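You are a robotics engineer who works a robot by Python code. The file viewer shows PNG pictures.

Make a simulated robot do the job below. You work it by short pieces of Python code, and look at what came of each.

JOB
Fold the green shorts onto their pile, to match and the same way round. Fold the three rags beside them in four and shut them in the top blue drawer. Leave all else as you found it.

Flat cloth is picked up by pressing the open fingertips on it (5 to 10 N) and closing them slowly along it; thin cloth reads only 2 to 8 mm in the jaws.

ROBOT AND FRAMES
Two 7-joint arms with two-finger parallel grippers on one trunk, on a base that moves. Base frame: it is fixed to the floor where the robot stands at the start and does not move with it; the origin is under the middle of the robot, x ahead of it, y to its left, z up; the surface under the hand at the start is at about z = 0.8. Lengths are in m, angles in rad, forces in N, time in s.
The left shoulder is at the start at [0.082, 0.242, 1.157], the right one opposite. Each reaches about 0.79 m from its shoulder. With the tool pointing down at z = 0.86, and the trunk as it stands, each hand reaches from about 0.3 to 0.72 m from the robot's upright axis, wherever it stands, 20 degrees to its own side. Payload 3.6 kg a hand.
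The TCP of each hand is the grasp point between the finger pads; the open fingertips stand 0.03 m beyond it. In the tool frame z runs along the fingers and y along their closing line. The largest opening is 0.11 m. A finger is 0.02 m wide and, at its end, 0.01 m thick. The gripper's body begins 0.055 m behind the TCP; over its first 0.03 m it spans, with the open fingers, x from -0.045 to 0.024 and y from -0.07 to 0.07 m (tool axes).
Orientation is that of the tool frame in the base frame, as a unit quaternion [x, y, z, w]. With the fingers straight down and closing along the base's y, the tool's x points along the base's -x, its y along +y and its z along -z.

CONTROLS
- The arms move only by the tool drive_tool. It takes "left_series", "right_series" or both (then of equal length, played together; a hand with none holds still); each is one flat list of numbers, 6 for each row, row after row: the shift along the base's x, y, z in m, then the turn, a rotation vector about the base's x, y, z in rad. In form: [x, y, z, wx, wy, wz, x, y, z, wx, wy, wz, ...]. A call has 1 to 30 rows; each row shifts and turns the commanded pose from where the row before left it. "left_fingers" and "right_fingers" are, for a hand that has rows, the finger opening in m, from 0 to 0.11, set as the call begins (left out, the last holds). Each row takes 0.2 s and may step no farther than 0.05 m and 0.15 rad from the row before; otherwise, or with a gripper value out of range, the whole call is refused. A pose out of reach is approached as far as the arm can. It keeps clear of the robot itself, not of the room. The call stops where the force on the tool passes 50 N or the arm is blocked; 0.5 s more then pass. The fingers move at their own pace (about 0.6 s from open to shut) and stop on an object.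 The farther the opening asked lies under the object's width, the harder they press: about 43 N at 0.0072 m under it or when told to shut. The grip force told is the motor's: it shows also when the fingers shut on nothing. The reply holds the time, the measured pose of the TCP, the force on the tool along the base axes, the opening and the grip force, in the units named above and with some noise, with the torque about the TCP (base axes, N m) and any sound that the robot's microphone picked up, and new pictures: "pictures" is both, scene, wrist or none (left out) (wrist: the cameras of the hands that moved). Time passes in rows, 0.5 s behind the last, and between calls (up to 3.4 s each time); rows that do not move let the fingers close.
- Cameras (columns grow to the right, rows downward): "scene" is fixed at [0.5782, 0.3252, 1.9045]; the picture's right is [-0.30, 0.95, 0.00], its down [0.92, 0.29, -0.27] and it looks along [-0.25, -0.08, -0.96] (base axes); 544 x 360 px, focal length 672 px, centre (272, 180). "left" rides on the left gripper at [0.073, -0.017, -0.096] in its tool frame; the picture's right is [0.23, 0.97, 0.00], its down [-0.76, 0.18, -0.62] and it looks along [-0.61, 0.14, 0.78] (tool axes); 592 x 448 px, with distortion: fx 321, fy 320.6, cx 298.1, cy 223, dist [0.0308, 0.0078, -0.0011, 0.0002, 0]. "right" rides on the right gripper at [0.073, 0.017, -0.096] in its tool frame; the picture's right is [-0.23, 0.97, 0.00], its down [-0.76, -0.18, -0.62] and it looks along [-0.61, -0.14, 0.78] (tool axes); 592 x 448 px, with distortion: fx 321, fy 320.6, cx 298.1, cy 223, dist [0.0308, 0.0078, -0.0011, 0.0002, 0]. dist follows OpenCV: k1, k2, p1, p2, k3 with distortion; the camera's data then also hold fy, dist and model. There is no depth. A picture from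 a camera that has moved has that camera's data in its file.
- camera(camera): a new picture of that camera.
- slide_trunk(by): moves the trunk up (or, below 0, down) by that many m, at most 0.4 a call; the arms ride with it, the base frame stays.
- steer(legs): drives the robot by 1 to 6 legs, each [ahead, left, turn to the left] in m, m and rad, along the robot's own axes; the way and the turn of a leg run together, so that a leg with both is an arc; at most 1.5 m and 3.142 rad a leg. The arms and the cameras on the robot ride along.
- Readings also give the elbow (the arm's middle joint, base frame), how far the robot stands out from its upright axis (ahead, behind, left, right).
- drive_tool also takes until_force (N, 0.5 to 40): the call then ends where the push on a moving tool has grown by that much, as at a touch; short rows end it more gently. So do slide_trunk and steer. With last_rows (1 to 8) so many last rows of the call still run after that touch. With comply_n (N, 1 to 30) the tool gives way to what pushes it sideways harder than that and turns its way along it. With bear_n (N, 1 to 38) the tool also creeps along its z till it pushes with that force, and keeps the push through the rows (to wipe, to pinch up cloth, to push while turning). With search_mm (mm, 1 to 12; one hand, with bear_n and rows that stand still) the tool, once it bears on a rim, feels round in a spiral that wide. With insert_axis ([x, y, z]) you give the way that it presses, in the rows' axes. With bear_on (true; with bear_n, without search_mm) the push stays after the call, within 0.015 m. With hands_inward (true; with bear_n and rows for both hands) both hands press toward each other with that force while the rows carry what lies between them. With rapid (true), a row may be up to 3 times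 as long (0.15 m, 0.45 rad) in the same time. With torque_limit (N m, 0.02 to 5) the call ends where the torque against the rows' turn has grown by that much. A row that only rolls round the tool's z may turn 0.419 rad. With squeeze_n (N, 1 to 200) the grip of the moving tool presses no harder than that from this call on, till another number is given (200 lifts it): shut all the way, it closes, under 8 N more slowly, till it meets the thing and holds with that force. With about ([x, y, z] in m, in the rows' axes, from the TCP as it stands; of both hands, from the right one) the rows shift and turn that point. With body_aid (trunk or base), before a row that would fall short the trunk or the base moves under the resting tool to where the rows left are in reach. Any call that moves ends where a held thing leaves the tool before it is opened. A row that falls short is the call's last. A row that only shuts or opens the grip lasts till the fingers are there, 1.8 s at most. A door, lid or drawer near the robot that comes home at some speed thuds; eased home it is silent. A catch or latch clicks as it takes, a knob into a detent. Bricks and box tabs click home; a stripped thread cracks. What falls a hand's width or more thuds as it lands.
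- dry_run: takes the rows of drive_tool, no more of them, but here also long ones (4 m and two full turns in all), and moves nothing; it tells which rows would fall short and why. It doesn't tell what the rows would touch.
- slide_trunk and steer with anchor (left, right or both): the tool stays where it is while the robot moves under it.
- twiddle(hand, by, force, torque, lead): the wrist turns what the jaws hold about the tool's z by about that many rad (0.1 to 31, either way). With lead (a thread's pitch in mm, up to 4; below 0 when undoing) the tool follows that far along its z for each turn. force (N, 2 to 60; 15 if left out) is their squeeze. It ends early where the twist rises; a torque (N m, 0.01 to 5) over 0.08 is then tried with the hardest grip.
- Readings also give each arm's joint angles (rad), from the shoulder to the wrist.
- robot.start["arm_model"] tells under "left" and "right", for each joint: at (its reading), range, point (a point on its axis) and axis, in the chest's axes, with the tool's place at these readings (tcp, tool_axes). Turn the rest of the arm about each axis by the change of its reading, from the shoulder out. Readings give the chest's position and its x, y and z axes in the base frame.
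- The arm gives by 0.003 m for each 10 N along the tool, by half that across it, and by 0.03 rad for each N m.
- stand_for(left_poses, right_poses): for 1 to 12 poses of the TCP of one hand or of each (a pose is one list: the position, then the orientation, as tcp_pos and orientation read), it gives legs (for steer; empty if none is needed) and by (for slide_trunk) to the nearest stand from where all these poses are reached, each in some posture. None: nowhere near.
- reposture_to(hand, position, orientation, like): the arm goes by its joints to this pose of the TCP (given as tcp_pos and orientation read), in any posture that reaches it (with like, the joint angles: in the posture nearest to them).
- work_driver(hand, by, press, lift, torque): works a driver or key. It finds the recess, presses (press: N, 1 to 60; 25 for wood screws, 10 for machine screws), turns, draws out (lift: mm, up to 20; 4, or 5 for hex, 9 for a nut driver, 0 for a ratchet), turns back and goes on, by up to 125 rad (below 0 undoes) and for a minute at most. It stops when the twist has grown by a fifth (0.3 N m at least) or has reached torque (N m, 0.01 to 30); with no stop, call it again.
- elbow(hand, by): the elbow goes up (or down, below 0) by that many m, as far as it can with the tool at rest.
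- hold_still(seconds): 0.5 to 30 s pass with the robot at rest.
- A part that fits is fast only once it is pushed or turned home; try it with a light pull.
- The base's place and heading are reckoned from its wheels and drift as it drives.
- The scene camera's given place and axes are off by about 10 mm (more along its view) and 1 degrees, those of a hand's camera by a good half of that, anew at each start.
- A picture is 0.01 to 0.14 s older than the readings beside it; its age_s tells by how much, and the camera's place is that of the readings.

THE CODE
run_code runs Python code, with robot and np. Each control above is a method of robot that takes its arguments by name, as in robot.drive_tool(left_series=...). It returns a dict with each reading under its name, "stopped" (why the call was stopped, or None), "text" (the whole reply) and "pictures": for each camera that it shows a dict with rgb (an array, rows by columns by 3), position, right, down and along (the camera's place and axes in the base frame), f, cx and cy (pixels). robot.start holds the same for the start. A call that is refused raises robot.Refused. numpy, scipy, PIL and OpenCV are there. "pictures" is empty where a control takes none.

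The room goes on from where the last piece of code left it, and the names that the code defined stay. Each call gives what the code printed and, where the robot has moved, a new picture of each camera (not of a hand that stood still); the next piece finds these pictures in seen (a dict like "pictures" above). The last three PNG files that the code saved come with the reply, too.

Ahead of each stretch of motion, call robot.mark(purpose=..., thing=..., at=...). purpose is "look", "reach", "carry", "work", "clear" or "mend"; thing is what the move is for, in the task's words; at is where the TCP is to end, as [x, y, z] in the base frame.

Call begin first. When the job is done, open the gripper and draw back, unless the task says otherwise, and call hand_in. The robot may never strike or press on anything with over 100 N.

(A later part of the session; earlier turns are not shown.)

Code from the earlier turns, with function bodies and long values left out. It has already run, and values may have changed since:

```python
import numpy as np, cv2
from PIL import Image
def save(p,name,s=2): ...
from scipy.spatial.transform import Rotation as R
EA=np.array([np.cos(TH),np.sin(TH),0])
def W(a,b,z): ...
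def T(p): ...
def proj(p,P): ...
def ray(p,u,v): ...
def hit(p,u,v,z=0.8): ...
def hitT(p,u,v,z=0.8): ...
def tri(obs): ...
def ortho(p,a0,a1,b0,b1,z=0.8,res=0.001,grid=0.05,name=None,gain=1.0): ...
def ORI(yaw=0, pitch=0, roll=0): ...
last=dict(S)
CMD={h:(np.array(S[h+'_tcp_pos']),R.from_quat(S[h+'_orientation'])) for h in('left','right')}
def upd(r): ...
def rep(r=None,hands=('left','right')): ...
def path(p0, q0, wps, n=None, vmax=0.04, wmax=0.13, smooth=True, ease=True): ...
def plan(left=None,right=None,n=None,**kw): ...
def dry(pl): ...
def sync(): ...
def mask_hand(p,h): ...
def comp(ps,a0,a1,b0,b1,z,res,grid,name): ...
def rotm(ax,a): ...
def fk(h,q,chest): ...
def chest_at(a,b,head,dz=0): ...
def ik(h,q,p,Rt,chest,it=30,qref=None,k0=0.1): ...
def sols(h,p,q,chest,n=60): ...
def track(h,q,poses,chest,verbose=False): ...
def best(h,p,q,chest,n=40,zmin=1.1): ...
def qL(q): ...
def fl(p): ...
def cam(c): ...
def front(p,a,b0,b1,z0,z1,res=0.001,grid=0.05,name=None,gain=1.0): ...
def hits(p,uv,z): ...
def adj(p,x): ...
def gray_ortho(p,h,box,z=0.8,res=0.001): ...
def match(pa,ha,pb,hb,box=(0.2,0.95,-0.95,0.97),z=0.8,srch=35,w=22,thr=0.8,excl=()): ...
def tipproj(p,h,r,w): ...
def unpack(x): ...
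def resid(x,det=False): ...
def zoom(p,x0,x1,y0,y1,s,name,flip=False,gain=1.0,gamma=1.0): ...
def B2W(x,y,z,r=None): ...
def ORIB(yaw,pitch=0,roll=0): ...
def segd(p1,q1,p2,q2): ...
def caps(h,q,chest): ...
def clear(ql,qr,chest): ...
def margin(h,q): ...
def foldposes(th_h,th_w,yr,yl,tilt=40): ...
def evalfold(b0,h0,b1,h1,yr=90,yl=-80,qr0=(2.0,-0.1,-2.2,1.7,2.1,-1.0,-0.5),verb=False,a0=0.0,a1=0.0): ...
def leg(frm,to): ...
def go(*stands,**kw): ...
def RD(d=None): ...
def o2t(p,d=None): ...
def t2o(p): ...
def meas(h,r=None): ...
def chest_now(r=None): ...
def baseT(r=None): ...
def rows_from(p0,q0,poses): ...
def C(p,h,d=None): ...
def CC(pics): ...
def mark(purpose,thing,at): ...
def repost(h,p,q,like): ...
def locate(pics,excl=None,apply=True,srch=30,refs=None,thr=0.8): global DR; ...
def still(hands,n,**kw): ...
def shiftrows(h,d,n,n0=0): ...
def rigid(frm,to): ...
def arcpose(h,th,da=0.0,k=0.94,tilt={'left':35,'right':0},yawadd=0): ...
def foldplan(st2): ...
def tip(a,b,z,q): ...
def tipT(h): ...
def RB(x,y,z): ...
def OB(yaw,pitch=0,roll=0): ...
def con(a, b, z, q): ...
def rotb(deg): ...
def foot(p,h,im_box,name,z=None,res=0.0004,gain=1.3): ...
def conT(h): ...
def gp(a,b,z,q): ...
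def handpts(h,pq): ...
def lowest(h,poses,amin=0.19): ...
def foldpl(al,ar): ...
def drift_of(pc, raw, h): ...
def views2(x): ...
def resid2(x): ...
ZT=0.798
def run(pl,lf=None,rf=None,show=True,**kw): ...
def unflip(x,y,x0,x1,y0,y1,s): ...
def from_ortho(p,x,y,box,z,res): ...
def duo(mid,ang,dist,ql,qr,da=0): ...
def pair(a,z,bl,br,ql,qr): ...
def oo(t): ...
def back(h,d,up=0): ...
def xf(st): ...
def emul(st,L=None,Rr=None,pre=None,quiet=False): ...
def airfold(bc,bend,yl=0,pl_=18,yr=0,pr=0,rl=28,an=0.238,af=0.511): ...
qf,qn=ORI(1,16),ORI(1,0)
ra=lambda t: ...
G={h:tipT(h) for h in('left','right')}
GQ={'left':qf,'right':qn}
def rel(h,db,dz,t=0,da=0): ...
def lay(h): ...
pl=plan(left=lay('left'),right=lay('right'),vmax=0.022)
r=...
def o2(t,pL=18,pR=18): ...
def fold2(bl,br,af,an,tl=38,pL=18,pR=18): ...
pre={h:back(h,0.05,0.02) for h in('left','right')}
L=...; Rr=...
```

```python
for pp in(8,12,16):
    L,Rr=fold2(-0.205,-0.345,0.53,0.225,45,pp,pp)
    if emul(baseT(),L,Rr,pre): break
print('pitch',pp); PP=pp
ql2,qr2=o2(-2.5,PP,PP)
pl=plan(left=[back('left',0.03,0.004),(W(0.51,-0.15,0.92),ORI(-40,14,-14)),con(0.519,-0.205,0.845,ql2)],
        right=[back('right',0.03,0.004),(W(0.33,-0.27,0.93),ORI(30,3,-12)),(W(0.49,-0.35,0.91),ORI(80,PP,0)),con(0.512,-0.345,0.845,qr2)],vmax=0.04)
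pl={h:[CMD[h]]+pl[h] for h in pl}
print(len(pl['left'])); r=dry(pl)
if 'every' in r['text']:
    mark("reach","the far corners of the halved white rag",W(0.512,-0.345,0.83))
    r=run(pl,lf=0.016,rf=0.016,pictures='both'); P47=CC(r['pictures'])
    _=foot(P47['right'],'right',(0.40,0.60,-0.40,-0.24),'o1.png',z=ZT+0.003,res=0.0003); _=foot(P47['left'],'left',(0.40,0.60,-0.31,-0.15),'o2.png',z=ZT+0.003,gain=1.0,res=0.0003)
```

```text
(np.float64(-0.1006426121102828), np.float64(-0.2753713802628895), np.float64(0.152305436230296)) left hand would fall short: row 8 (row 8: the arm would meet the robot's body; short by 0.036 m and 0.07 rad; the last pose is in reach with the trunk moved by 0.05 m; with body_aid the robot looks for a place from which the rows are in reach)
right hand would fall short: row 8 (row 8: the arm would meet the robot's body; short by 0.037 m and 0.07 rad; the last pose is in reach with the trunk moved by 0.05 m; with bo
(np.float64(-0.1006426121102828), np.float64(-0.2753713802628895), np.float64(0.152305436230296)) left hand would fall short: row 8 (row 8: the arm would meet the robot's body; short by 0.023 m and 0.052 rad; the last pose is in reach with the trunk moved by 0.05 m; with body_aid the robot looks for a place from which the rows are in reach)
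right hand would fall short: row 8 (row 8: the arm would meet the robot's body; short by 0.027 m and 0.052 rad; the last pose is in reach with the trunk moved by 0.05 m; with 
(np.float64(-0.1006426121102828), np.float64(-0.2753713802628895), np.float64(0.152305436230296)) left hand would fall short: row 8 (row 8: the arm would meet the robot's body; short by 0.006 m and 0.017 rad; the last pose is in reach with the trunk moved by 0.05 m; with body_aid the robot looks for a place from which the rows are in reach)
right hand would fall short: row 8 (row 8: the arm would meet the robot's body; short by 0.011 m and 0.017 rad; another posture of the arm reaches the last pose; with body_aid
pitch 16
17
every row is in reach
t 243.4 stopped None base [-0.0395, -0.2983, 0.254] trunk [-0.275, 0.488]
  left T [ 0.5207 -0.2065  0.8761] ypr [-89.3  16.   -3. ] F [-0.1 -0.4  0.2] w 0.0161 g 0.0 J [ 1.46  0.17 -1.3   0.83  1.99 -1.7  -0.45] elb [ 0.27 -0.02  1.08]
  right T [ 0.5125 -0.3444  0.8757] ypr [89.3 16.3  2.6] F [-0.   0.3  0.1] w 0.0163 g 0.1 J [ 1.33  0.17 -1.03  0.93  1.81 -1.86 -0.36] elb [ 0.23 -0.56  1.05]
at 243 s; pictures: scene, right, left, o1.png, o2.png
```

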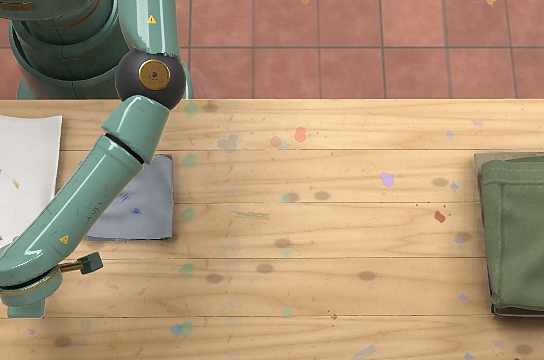

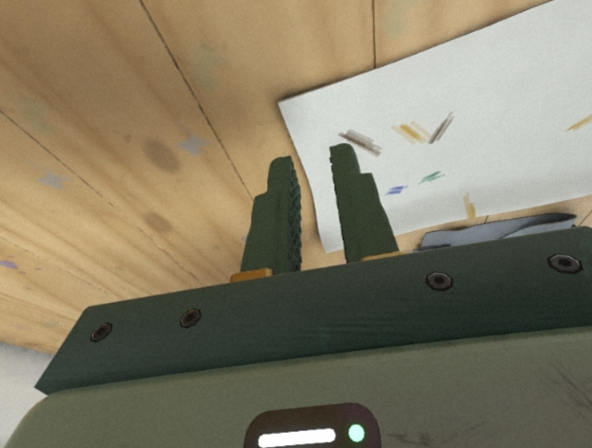

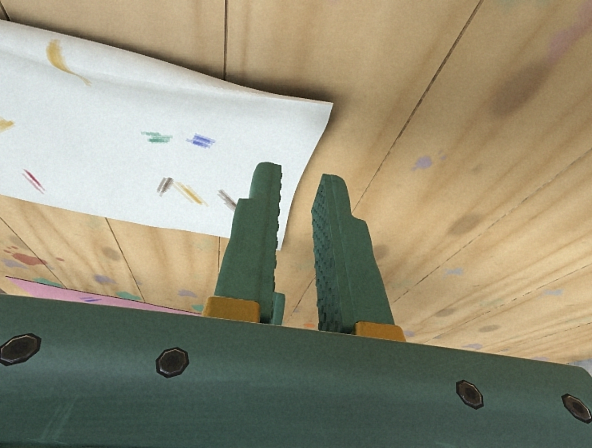

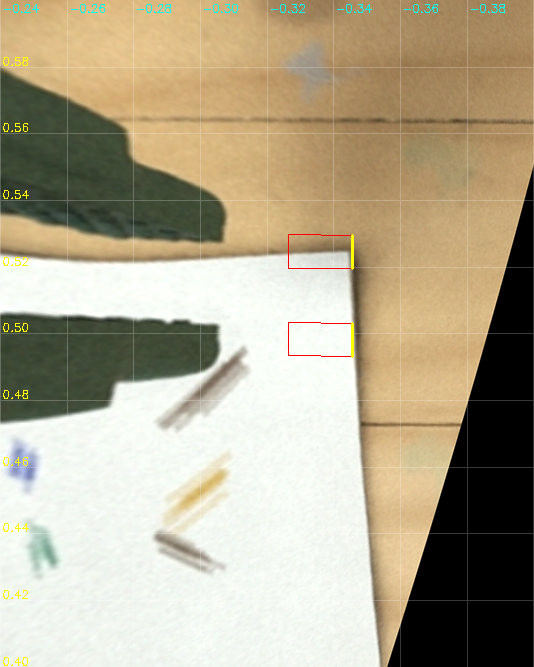

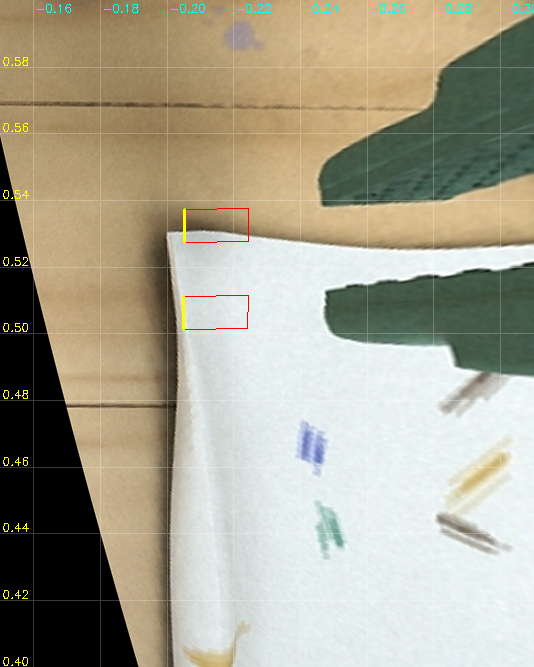

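```python
pl=plan(left=[con(0.5205,-0.209,0.806,ql2)],right=[con(0.511,-0.337,0.806,qr2)],n=4)
run(pl,lf=0.027,rf=0.034,show=False)
r=still(('left','right'),5,bear_n=6,insert_axis=[0,0,-1],pictures='wrist'); print(tipT('left'),tipT('right'))
P48=CC(r['pictures'])
a=foot(P48['right'],'right',(0.46,0.56,-0.38,-0.28),None,z=ZT+0.003,res=0.0002); b=foot(P48['left'],'left',(0.46,0.56,-0.27,-0.17),None,z=ZT+0.003,gain=1.0,res=0.0002)
Image.fromarray(np.hstack([b[:500,:500],a[:500,:500]])).save('o1.png')
```

```text
t 245.7 stopped None base [-0.0395, -0.2983, 0.254] trunk [-0.275, 0.488]
  left T [ 0.5218 -0.2106  0.8309] ypr [-89.4  16.1  -2.5] F [-0.4 -0.4  7.1] w 0.0272 g 0.2 J [ 1.39  0.1  -1.29  0.69  1.91 -1.6  -0.57] elb [ 0.26 -0.04  1.06]
  right T [ 0.5122 -0.3355  0.8314] ypr [89.2 15.9  2.6] F [1.3 0.  7.4] w 0.034 g 0.1 J [ 1.28  0.1  -1.03  0.79  1.71 -1.74 -0.48] elb [ 0.23 -0.54  1.03]
[ 0.52061456 -0.21895758  0.80209965] [ 0.51091244 -0.3272141   0.80258488]
at 246 s; pictures: scene, right, left, o1.png
```

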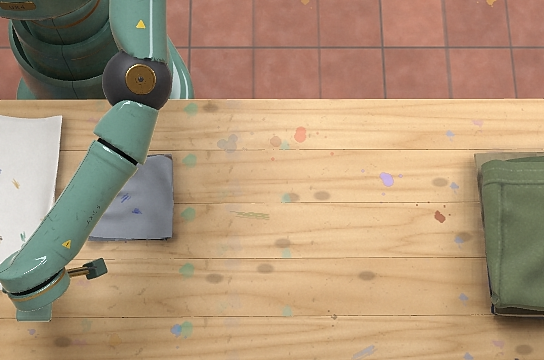

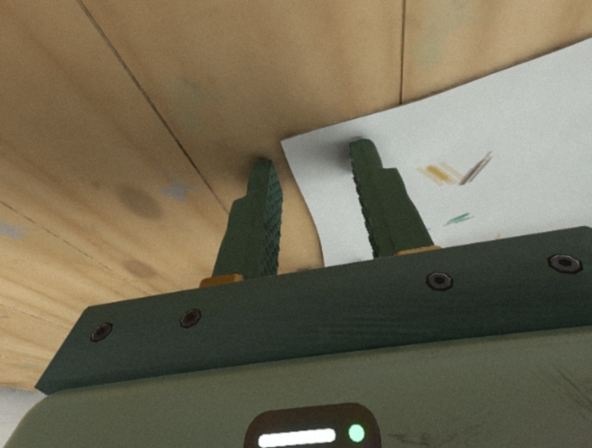

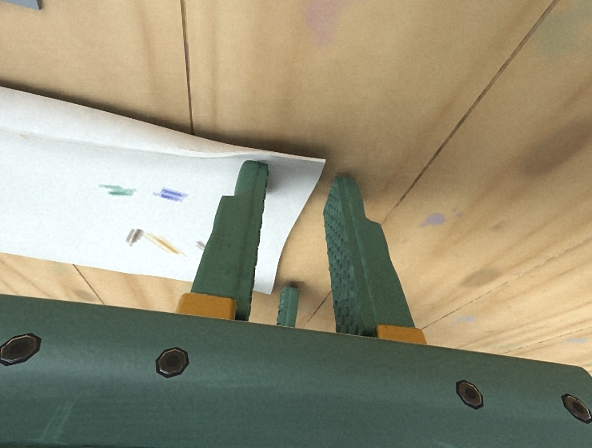

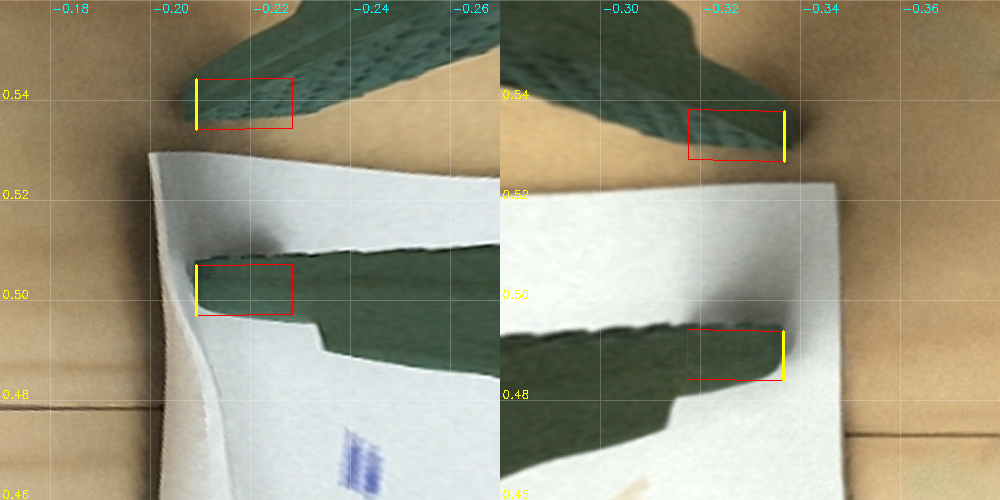

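```python
mark("work","pinch the far corners of the halved white rag",CMD['right'][0])
r=run({'left':shiftrows('left',W(-0.0105,0,0),2,4),'right':shiftrows('right',W(-0.013,0,0),2,4)},lf=0.0,rf=0.0,bear_n=6,insert_axis=[0,0,-1],squeeze_n=35,pictures='wrist'); print(tipT('left'),tipT('right'))
zoom(r['pictures']['right'],200,440,60,260,4,'o1.png',gain=1.4); zoom(r['pictures']['left'],170,410,80,280,4,'o2.png',gain=1.1)
```

```text
t 247.1 stopped None base [-0.0395, -0.2983, 0.254] trunk [-0.275, 0.488]
  left T [ 0.5104 -0.2108  0.8357] ypr [-89.4  16.2  -2.2] F [-1.1 -1.1  8.4] w 0.0017 g 37.6 J [ 1.38  0.17 -1.31  0.84  1.9  -1.6  -0.48] elb [ 0.26 -0.02  1.06]
  right T [ 0.4995 -0.3348  0.8322] ypr [89.2 16.2  2.3] F [-0.6  1.8  7.1] w 0.0021 g 36.7 J [ 1.25  0.16 -1.04  0.93  1.72 -1.76 -0.4 ] elb [ 0.22 -0.56  1.02]
[ 0.50933413 -0.21918311  0.80691099] [ 0.49842199 -0.32644646  0.80340939]
at 247 s; pictures: scene, right, left, o1.png, o2.png
```

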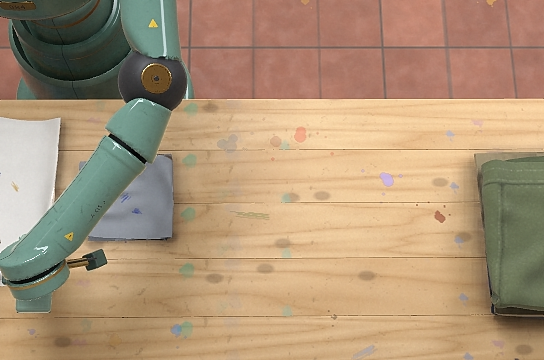

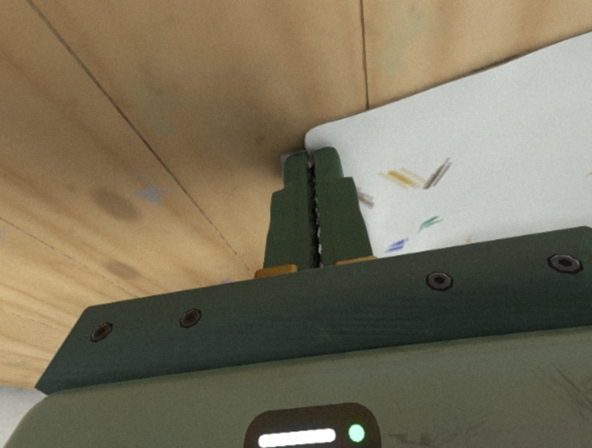

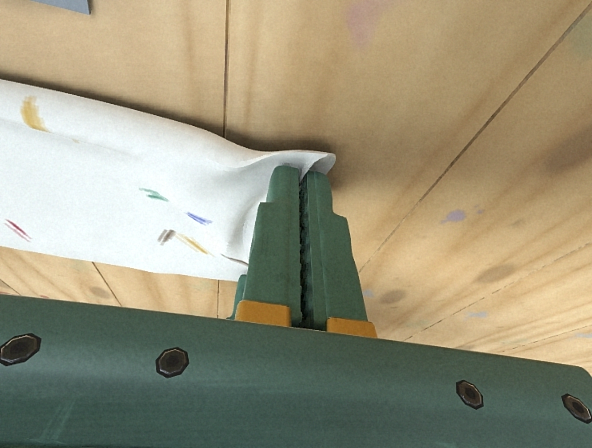

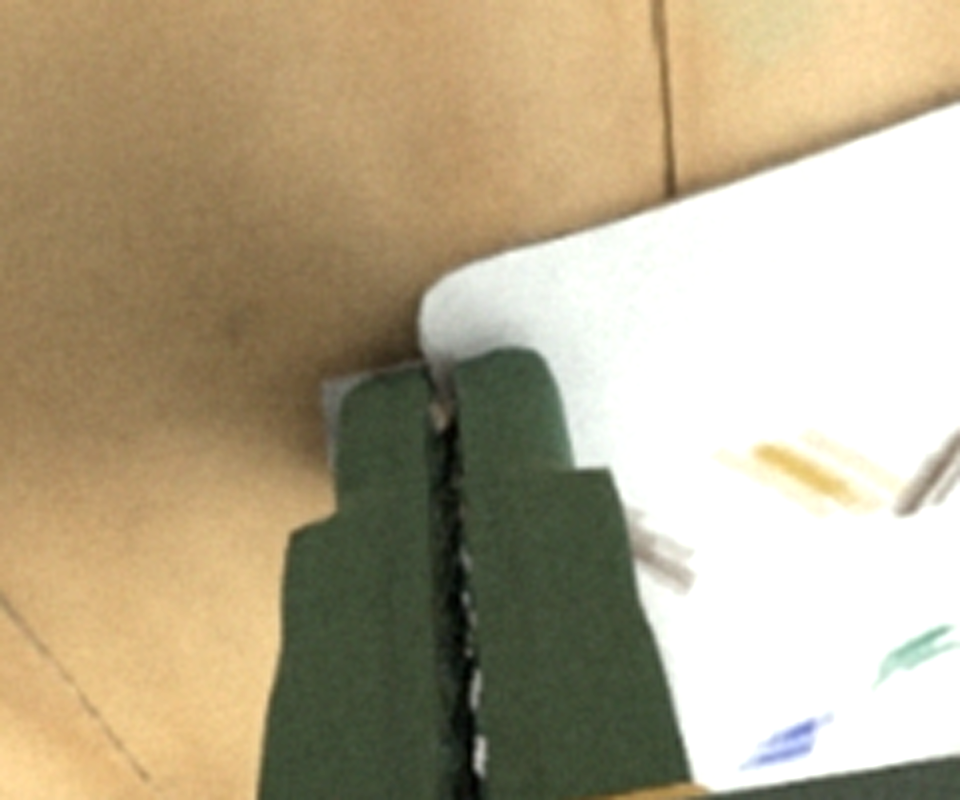

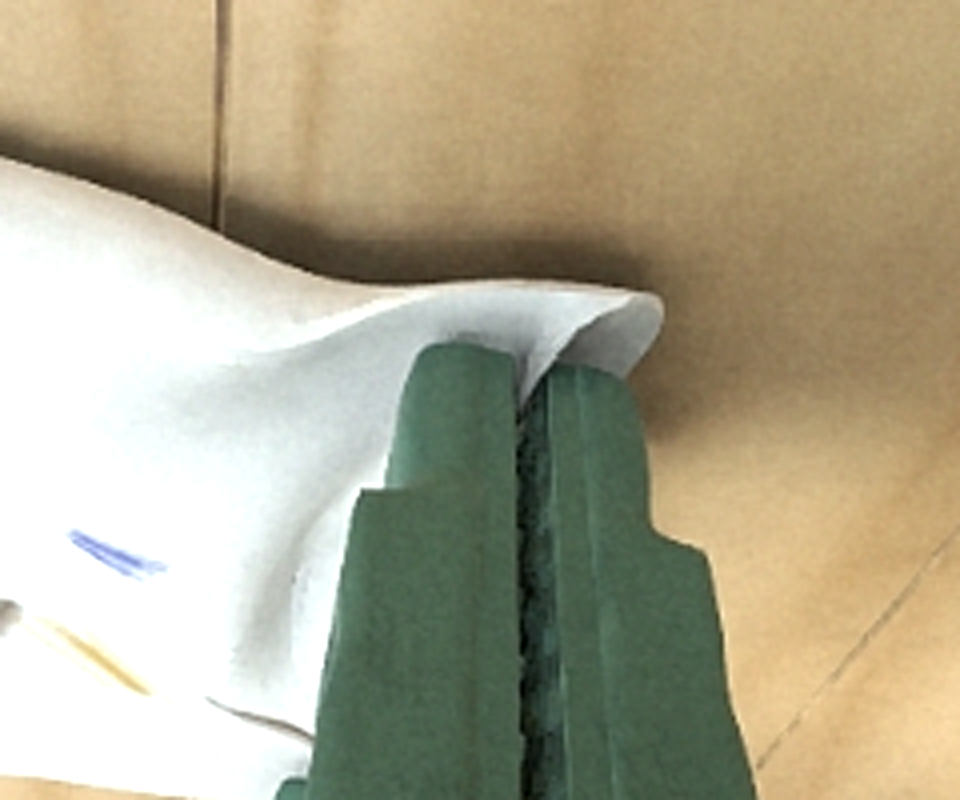

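```python
qr3=rotb(-3.5)*ORI(90,2)
pl=plan(right=[tip(0.503,-0.3235,0.8035,qr3)],n=3)
r=dry(pl)
if 'every' in r['text']:
    mark("mend","the lower layer's corner of the white rag",pl['right'][-1][0])
    run(pl,rf=0.03,show=False)
    r=still(('right',),4,bear_n=7,insert_axis=[0,0,-1],pictures='wrist'); print(tipT('right'),T(np.array(last['right_moment'])))
    P49=CC(r['pictures']); _=foot(P49['right'],'right',(0.46,0.56,-0.38,-0.28),'o2.png',z=ZT+0.002,res=0.0002)
    zoom(r['pictures']['right'],200,440,60,260,4,'o1.png',gain=1.4)
```

```text
every row is in reach
t 249.8 stopped None base [-0.0395, -0.2983, 0.254] trunk [-0.275, 0.488]
  right T [ 0.5057 -0.3248  0.83  ] ypr [90.   1.8  3.7] F [-1.4 -0.2  7.5] w 0.03 g 0.1 J [ 1.35 -0.04 -1.14  0.65  1.65 -1.87 -0.36] elb [ 0.23 -0.49  1.05]
[ 0.5037746  -0.32390036  0.80007681] [-0.16466517  0.00924029  0.        ]
at 250 s; pictures: scene, right, o2.png, o1.png
```

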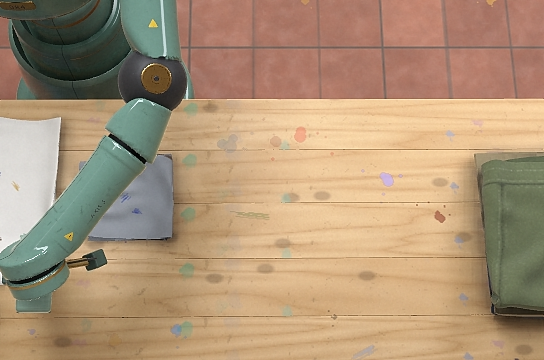

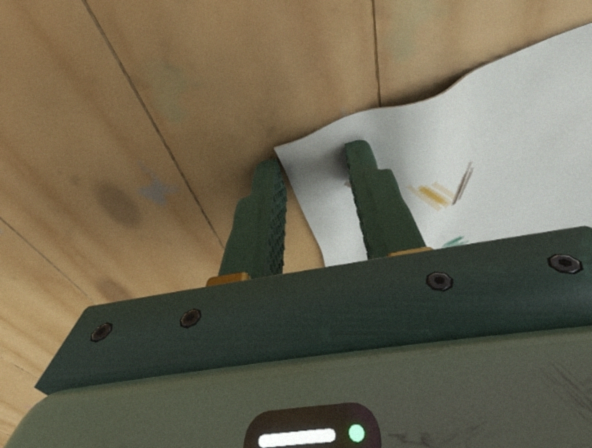

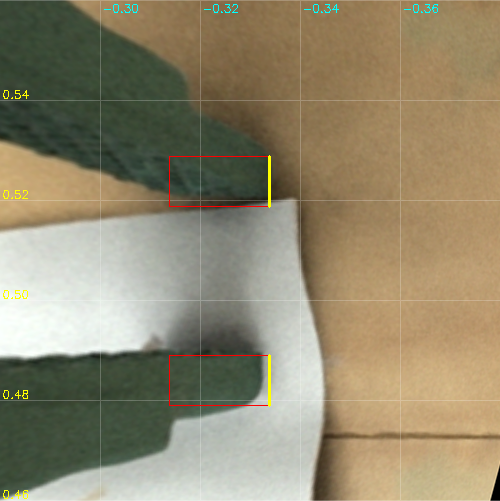

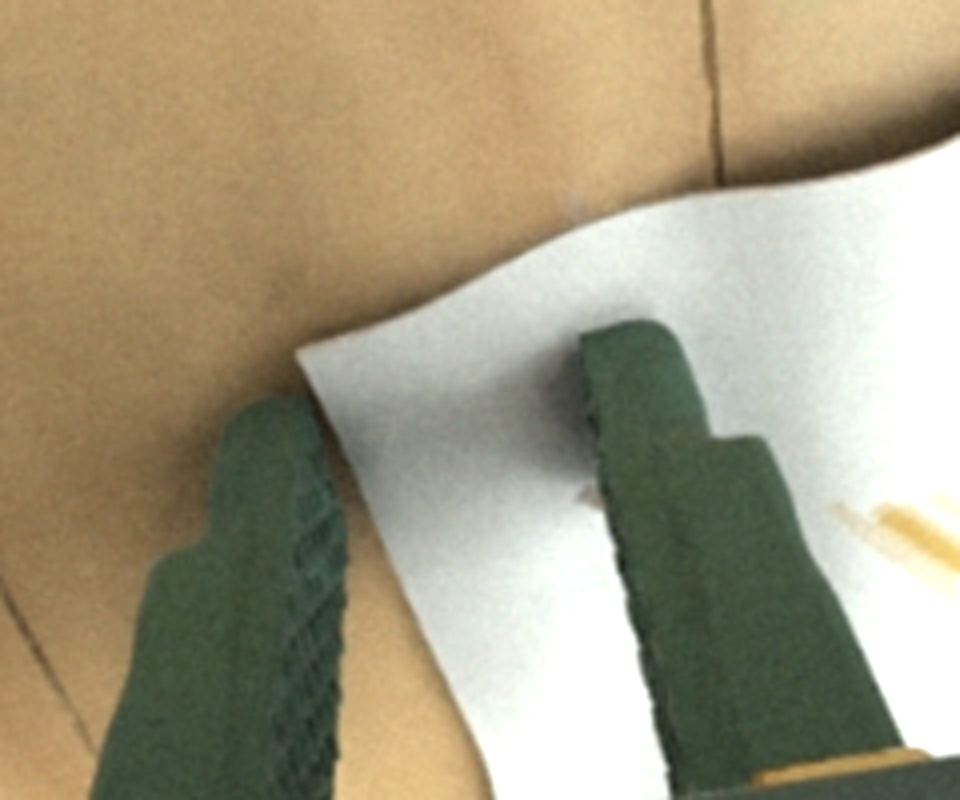

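```python
t=tipT('right'); qr4=rotb(-6)*ORI(90,2)
pl=plan(right=[tip(t[0]-0.006,t[1],t[2]-0.0008,qr4)],n=2); pl['right']+=[pl['right'][-1]]
run(pl,rf=0.019,bear_n=7,insert_axis=[0,0,-1]); print(tipT('right'),T(np.array(last['right_moment'])))
r=run({'right':shiftrows('right',W(-0.006,0,0),2,4)},rf=0.0,bear_n=7,insert_axis=[0,0,-1],squeeze_n=35,pictures='wrist'); print(tipT('right'))
zoom(r['pictures']['right'],200,440,60,260,4,'o1.png',gain=1.4)
```

```text
t 250.8 stopped None base [-0.0394, -0.2983, 0.254] trunk [-0.275, 0.488]
  right T [ 0.5027 -0.3243  0.8303] ypr [90.   1.7  5.4] F [ 4.2 -0.6  7.2] w 0.0175 g 3.1 J [ 1.36 -0.05 -1.13  0.61  1.68 -1.9  -0.36] elb [ 0.23 -0.49  1.05]
[ 0.49982629 -0.32333932  0.80044774] [-0.07116223 -0.22920719  0.02      ]
t 252.2 stopped None base [-0.0395, -0.2983, 0.254] trunk [-0.275, 0.488]
  right T [ 0.495  -0.3246  0.8304] ypr [89.7  1.7  6. ] F [0.9 0.7 7.7] w 0.0023 g 37.7 J [ 1.34 -0.03 -1.13  0.68  1.7  -1.94 -0.31] elb [ 0.23 -0.5   1.05]
[ 0.49190946 -0.32365296  0.80057766]
at 252 s; pictures: scene, right, o1.png
```

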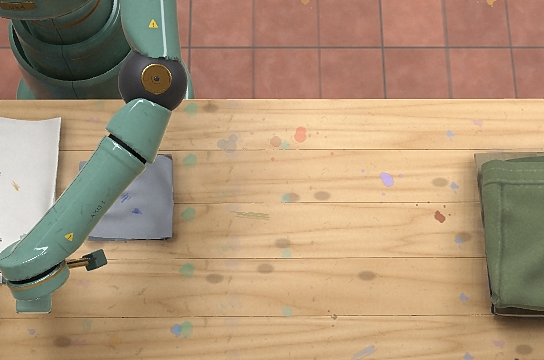

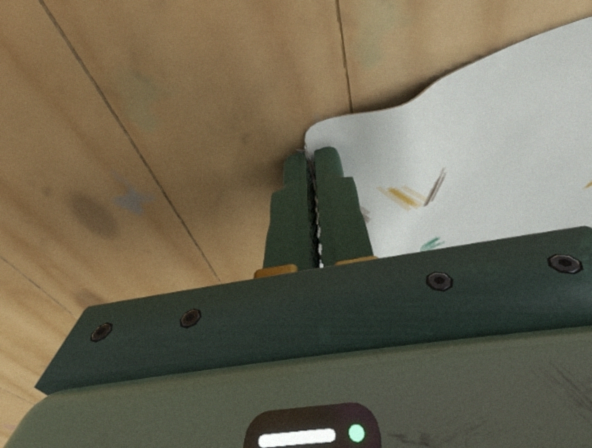

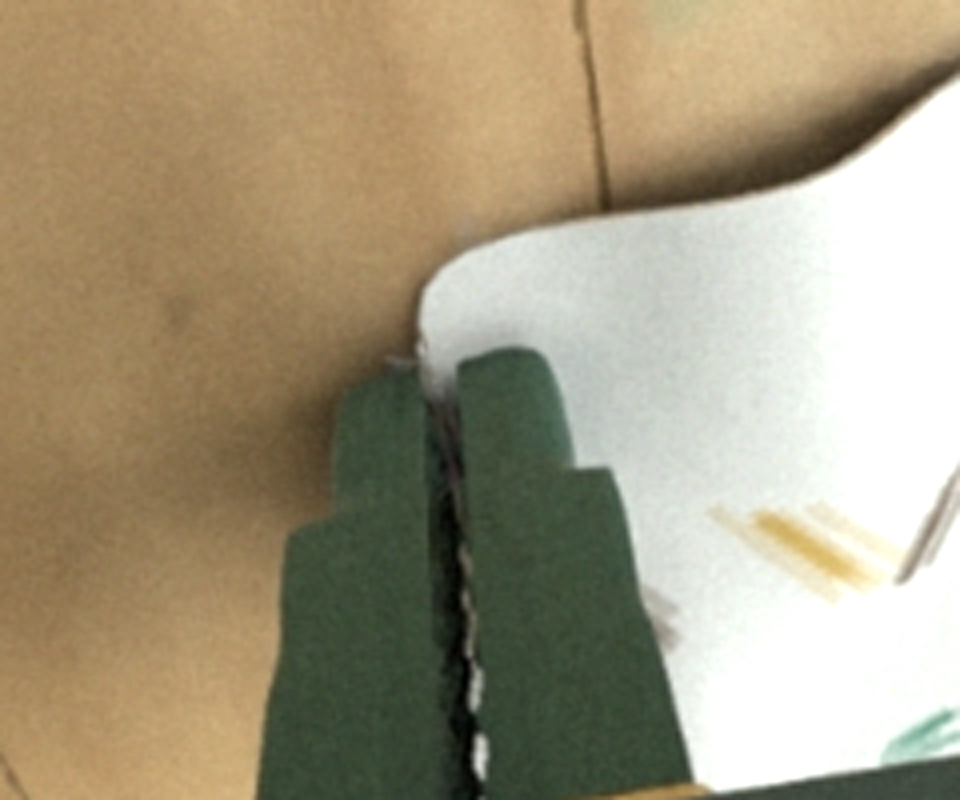

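```python
GL,GR=tipT('left'),tipT('right')
def k2(al,ar,z,t,db,pr): return tip(al,GL[1]+db,z,rotb(t)*ORI(-90,16)),tip(ar,GR[1]+db,z-0.001,rotb(t)*ORI(90,pr))
ks=[k2(0.487,0.470,0.829,-2,0,4),k2(0.385,0.369,0.918,12,-0.002,14)]
ks2=[k2(0.315,0.300,0.862,30,-0.003,16),k2(0.278,0.263,0.828,38,-0.004,16),k2(0.260,0.245,0.815,40,-0.004,16)]
pl=plan(left=[k[0] for k in ks],right=[k[1] for k in ks],vmax=0.024)
r=dry({'left':pl['left']+[k[0] for k in ks2],'right':pl['right']+[k[1] for k in ks2]})
if 'every' in r['text']:
    mark("work","fold the white rag in four",ks2[-1][1][0])
    r=run(pl,pictures='both'); P50=CC(r['pictures'])
```

```text
every row is in reach
t 254.5 stopped None base [-0.0395, -0.2983, 0.254] trunk [-0.275, 0.488]
  left T [ 0.3797 -0.213   0.9439] ypr [-93.4  15.5  12.3] F [-0.5 -2.2  1. ] w 0.0017 g 37.9 J [ 1.48  0.57 -1.38  1.94  1.74 -1.65  0.24] elb [0.24 0.1  1.09]
  right T [ 0.3625 -0.3336  0.9418] ypr [ 93.2  13.6 -12.3] F [ 0.1  2.7 -1. ] w 0.0023 g 36.7 J [ 1.26  0.5  -1.13  2.    1.76 -1.98  0.38] elb [ 0.19 -0.66  1.04]
at 255 s; pictures: scene, right, left
```

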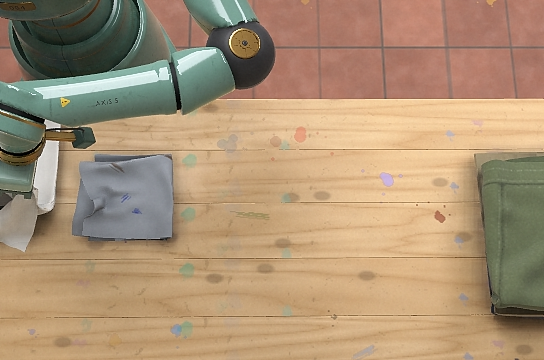

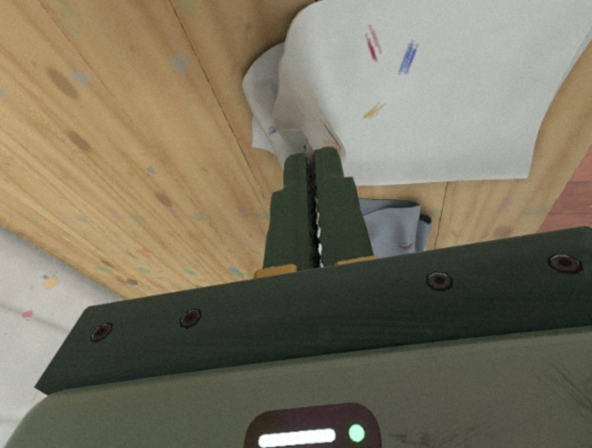

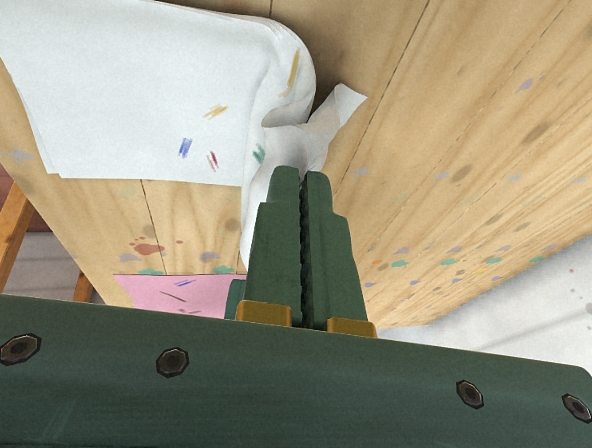

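```python
zoom(P50['right'],180,460,0,240,4,'o1.png',gain=1.4); zoom(P50['left'],190,420,0,290,4,'o2.png',gain=1.05); zoom(P50['scene'],0,120,100,290,6,'o3.png',gain=1.1)
```

```text
at 255 s; pictures: o1.png, o2.png, o3.png
```

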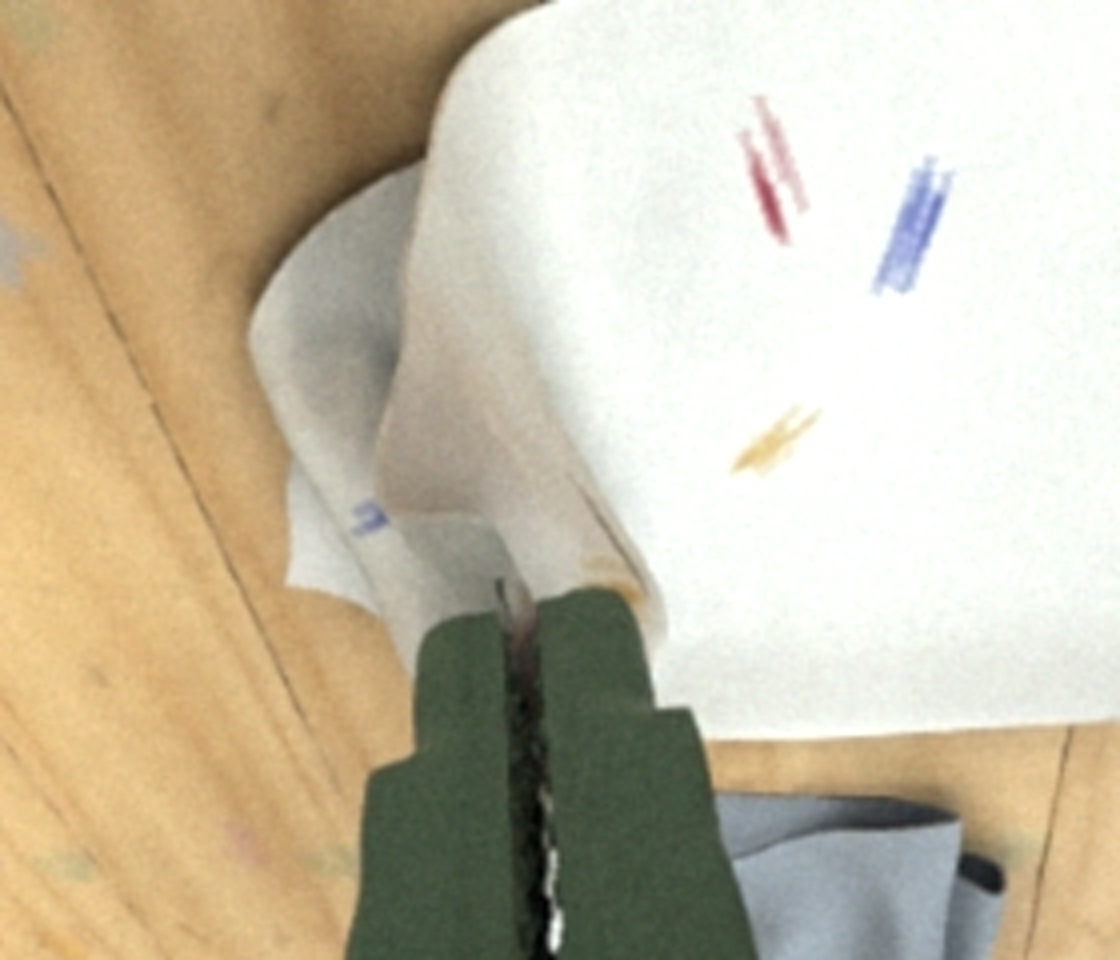

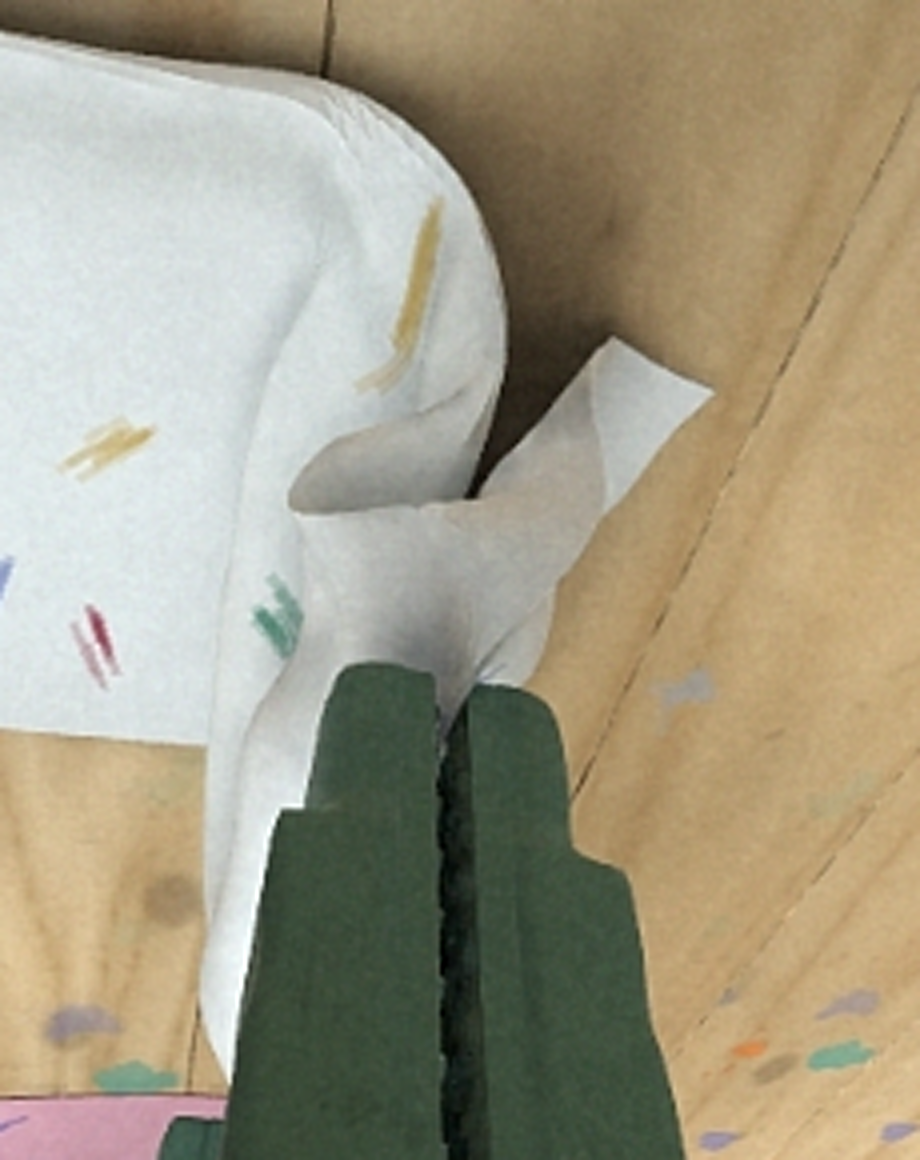

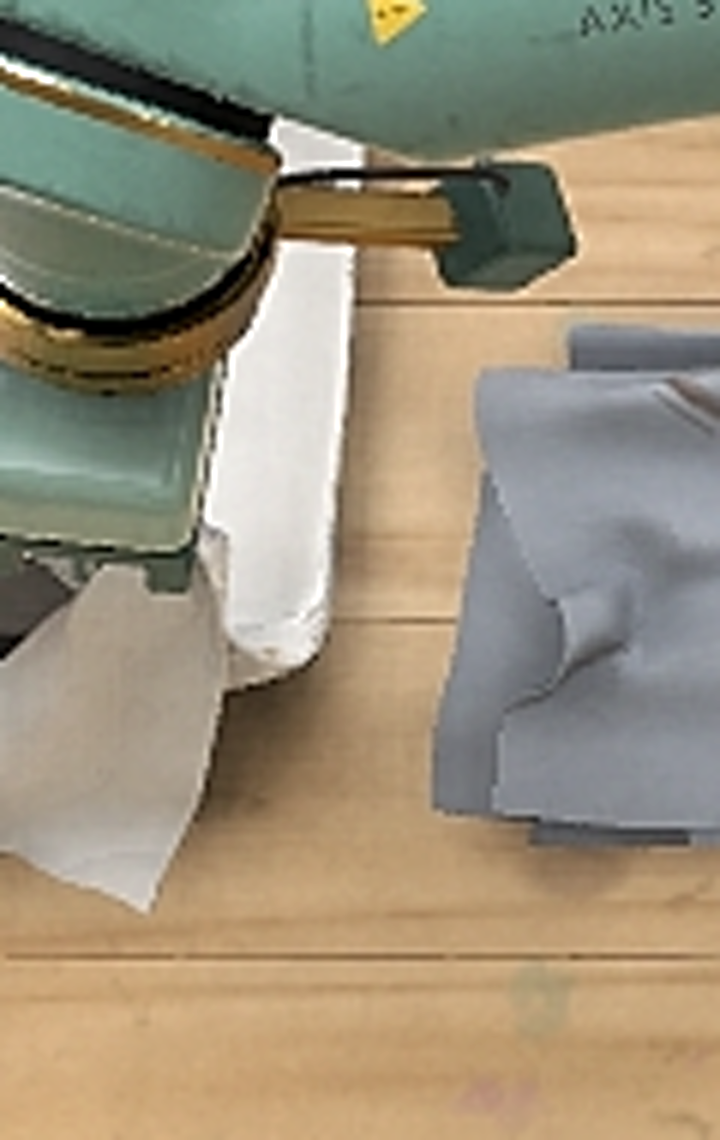

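```python
pl=plan(left=[k[0] for k in ks2],right=[k[1] for k in ks2],vmax=0.022)
print(len(pl['left']),lowest('left',pl['left']),lowest('right',pl['right'])); r=dry(pl)
if 'every' in r['text']:
    r=run(pl,pictures='both'); P51=CC(r['pictures'])
    a=ortho(P51['left'],0.18,0.50,-0.40,-0.16,z=ZT+0.005,res=0.0005,grid=0.02); b=ortho(P51['right'],0.18,0.50,-0.40,-0.16,z=ZT+0.005,res=0.0005,grid=0.02,gain=1.2)
    Image.fromarray(np.hstack([a,b])).save('o1.png'); zoom(P51['scene'],0,120,100,290,5,'o3.png',gain=1.1)
```

```text
10 [ 0.194 -0.176  0.865] [ 0.19  -0.456  0.879]
every row is in reach
t 257.6 stopped None base [-0.0395, -0.2983, 0.254] trunk [-0.275, 0.488]
  left T [ 0.2411 -0.215   0.8369] ypr [-100.5   12.6   41.1] F [-0.5 -1.6  1.7] w 0.0017 g 38.0 J [ 1.02  0.61 -1.74  2.42  0.59 -1.84  0.73] elb [0.17 0.11 0.98]
  right T [ 0.2263 -0.3359  0.8333] ypr [100.7  12.4 -40.9] F [0.7 2.5 0.1] w 0.0023 g 37.3 J [ 0.96  0.62 -1.74  2.45  0.55 -1.87  0.72] elb [ 0.12 -0.68  0.96]
at 258 s; pictures: scene, right, left, o1.png, o3.png
```

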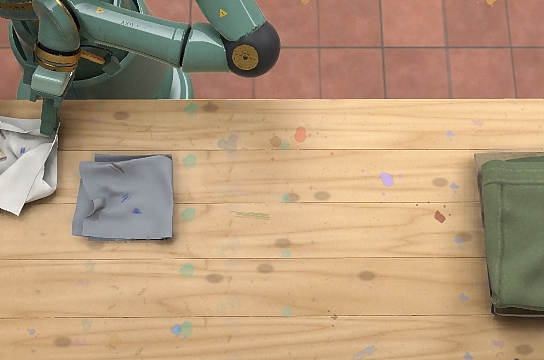

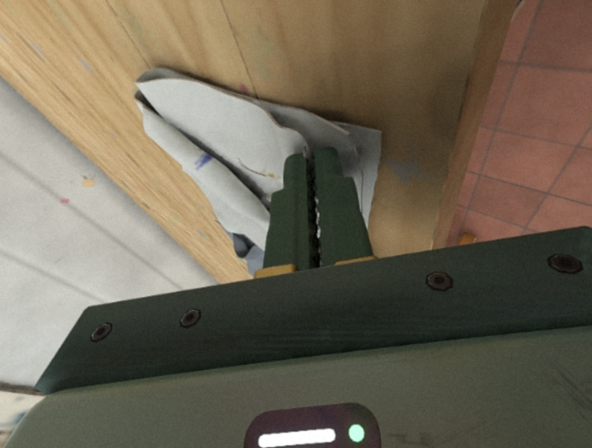

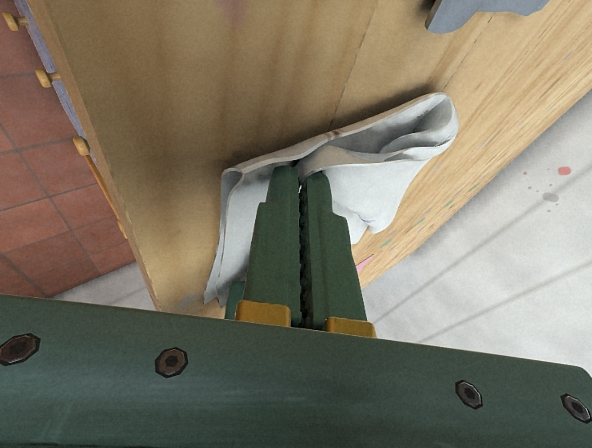

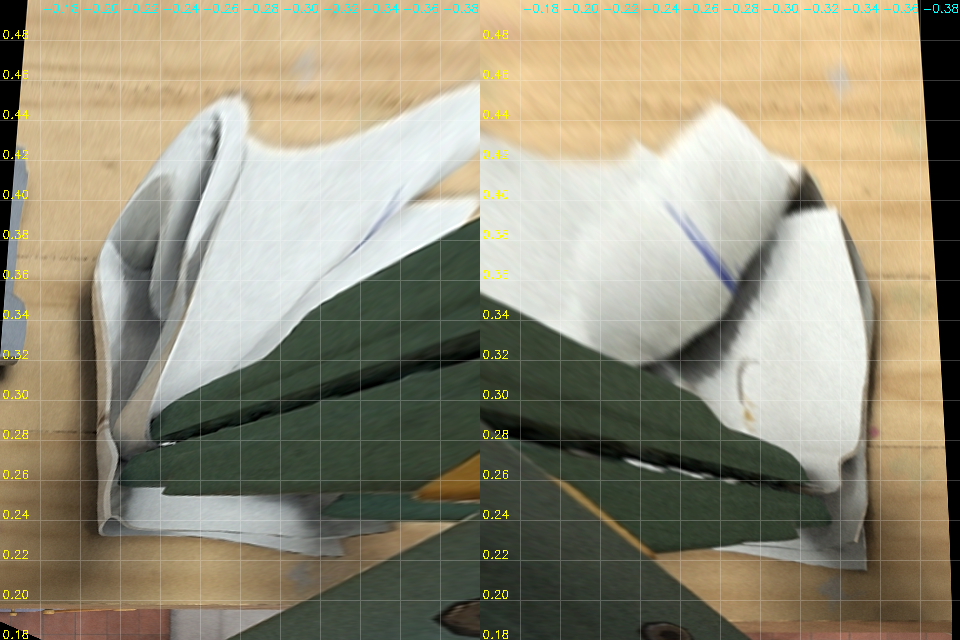

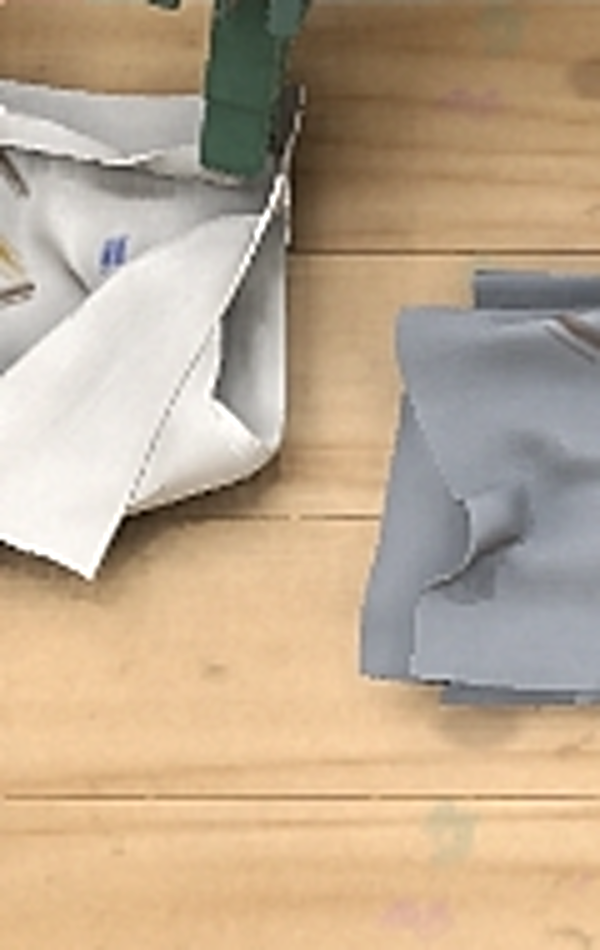

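```python
print(hitT(P51['scene'],18.3,215,ZT+0.003),hitT(P51['scene'],18.3,215,ZT+0.015))
t=tipT('right'); print(t)
qc=ORI(108,12)
pl=plan(right=[tip(t[0]-0.016,t[1],0.813,rotb(28)*ORI(90,16)),tip(t[0]-0.030,t[1],0.818,rotb(18)*ORI(90,16)),tip(t[0]-0.015,t[1],0.875,rotb(14)*ORI(92,14)),tip(0.36,-0.285,0.89,ORI(104,12)),tip(0.405,-0.262,0.872,qc)],vmax=0.03)
pl={'right':[CMD['right']]+pl['right']}
print(len(pl['right'])); r=dry(pl)
if 'every' in r['text']:
    mark("mend","the turned-back corner of the white rag",W(0.405,-0.25,0.83))
    r=run(pl,rf=0.018,pictures='both'); P52=CC(r['pictures']); P52['left']=C(cam('left'),'left')
    _=foot(P52['right'],'right',(0.18,0.48,-0.40,-0.16),'o1.png',z=ZT+0.005,res=0.0004,gain=1.2)
    zoom(P52['scene'],0,120,100,290,5,'o3.png',gain=1.1); save(P52['left']['rgb'],'o2.png',2)
```

```text
[ 0.4026 -0.2606  0.801 ] [ 0.4053 -0.2562  0.813 ]
[ 0.24469207 -0.32743703  0.81116976]
15
every row is in reach
t 262.1 stopped None base [-0.0395, -0.2983, 0.254] trunk [-0.275, 0.488]
  right T [ 0.4068 -0.2692  0.8991] ypr [107.9  12.2   0.2] F [-0.1  0.6 -0.1] w 0.0182 g 0.1 J [ 1.39  0.22 -1.3   1.42  1.94 -1.88 -0.14] elb [ 0.23 -0.57  1.06]
at 262 s; pictures: scene, right, o1.png, o3.png, o2.png
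```

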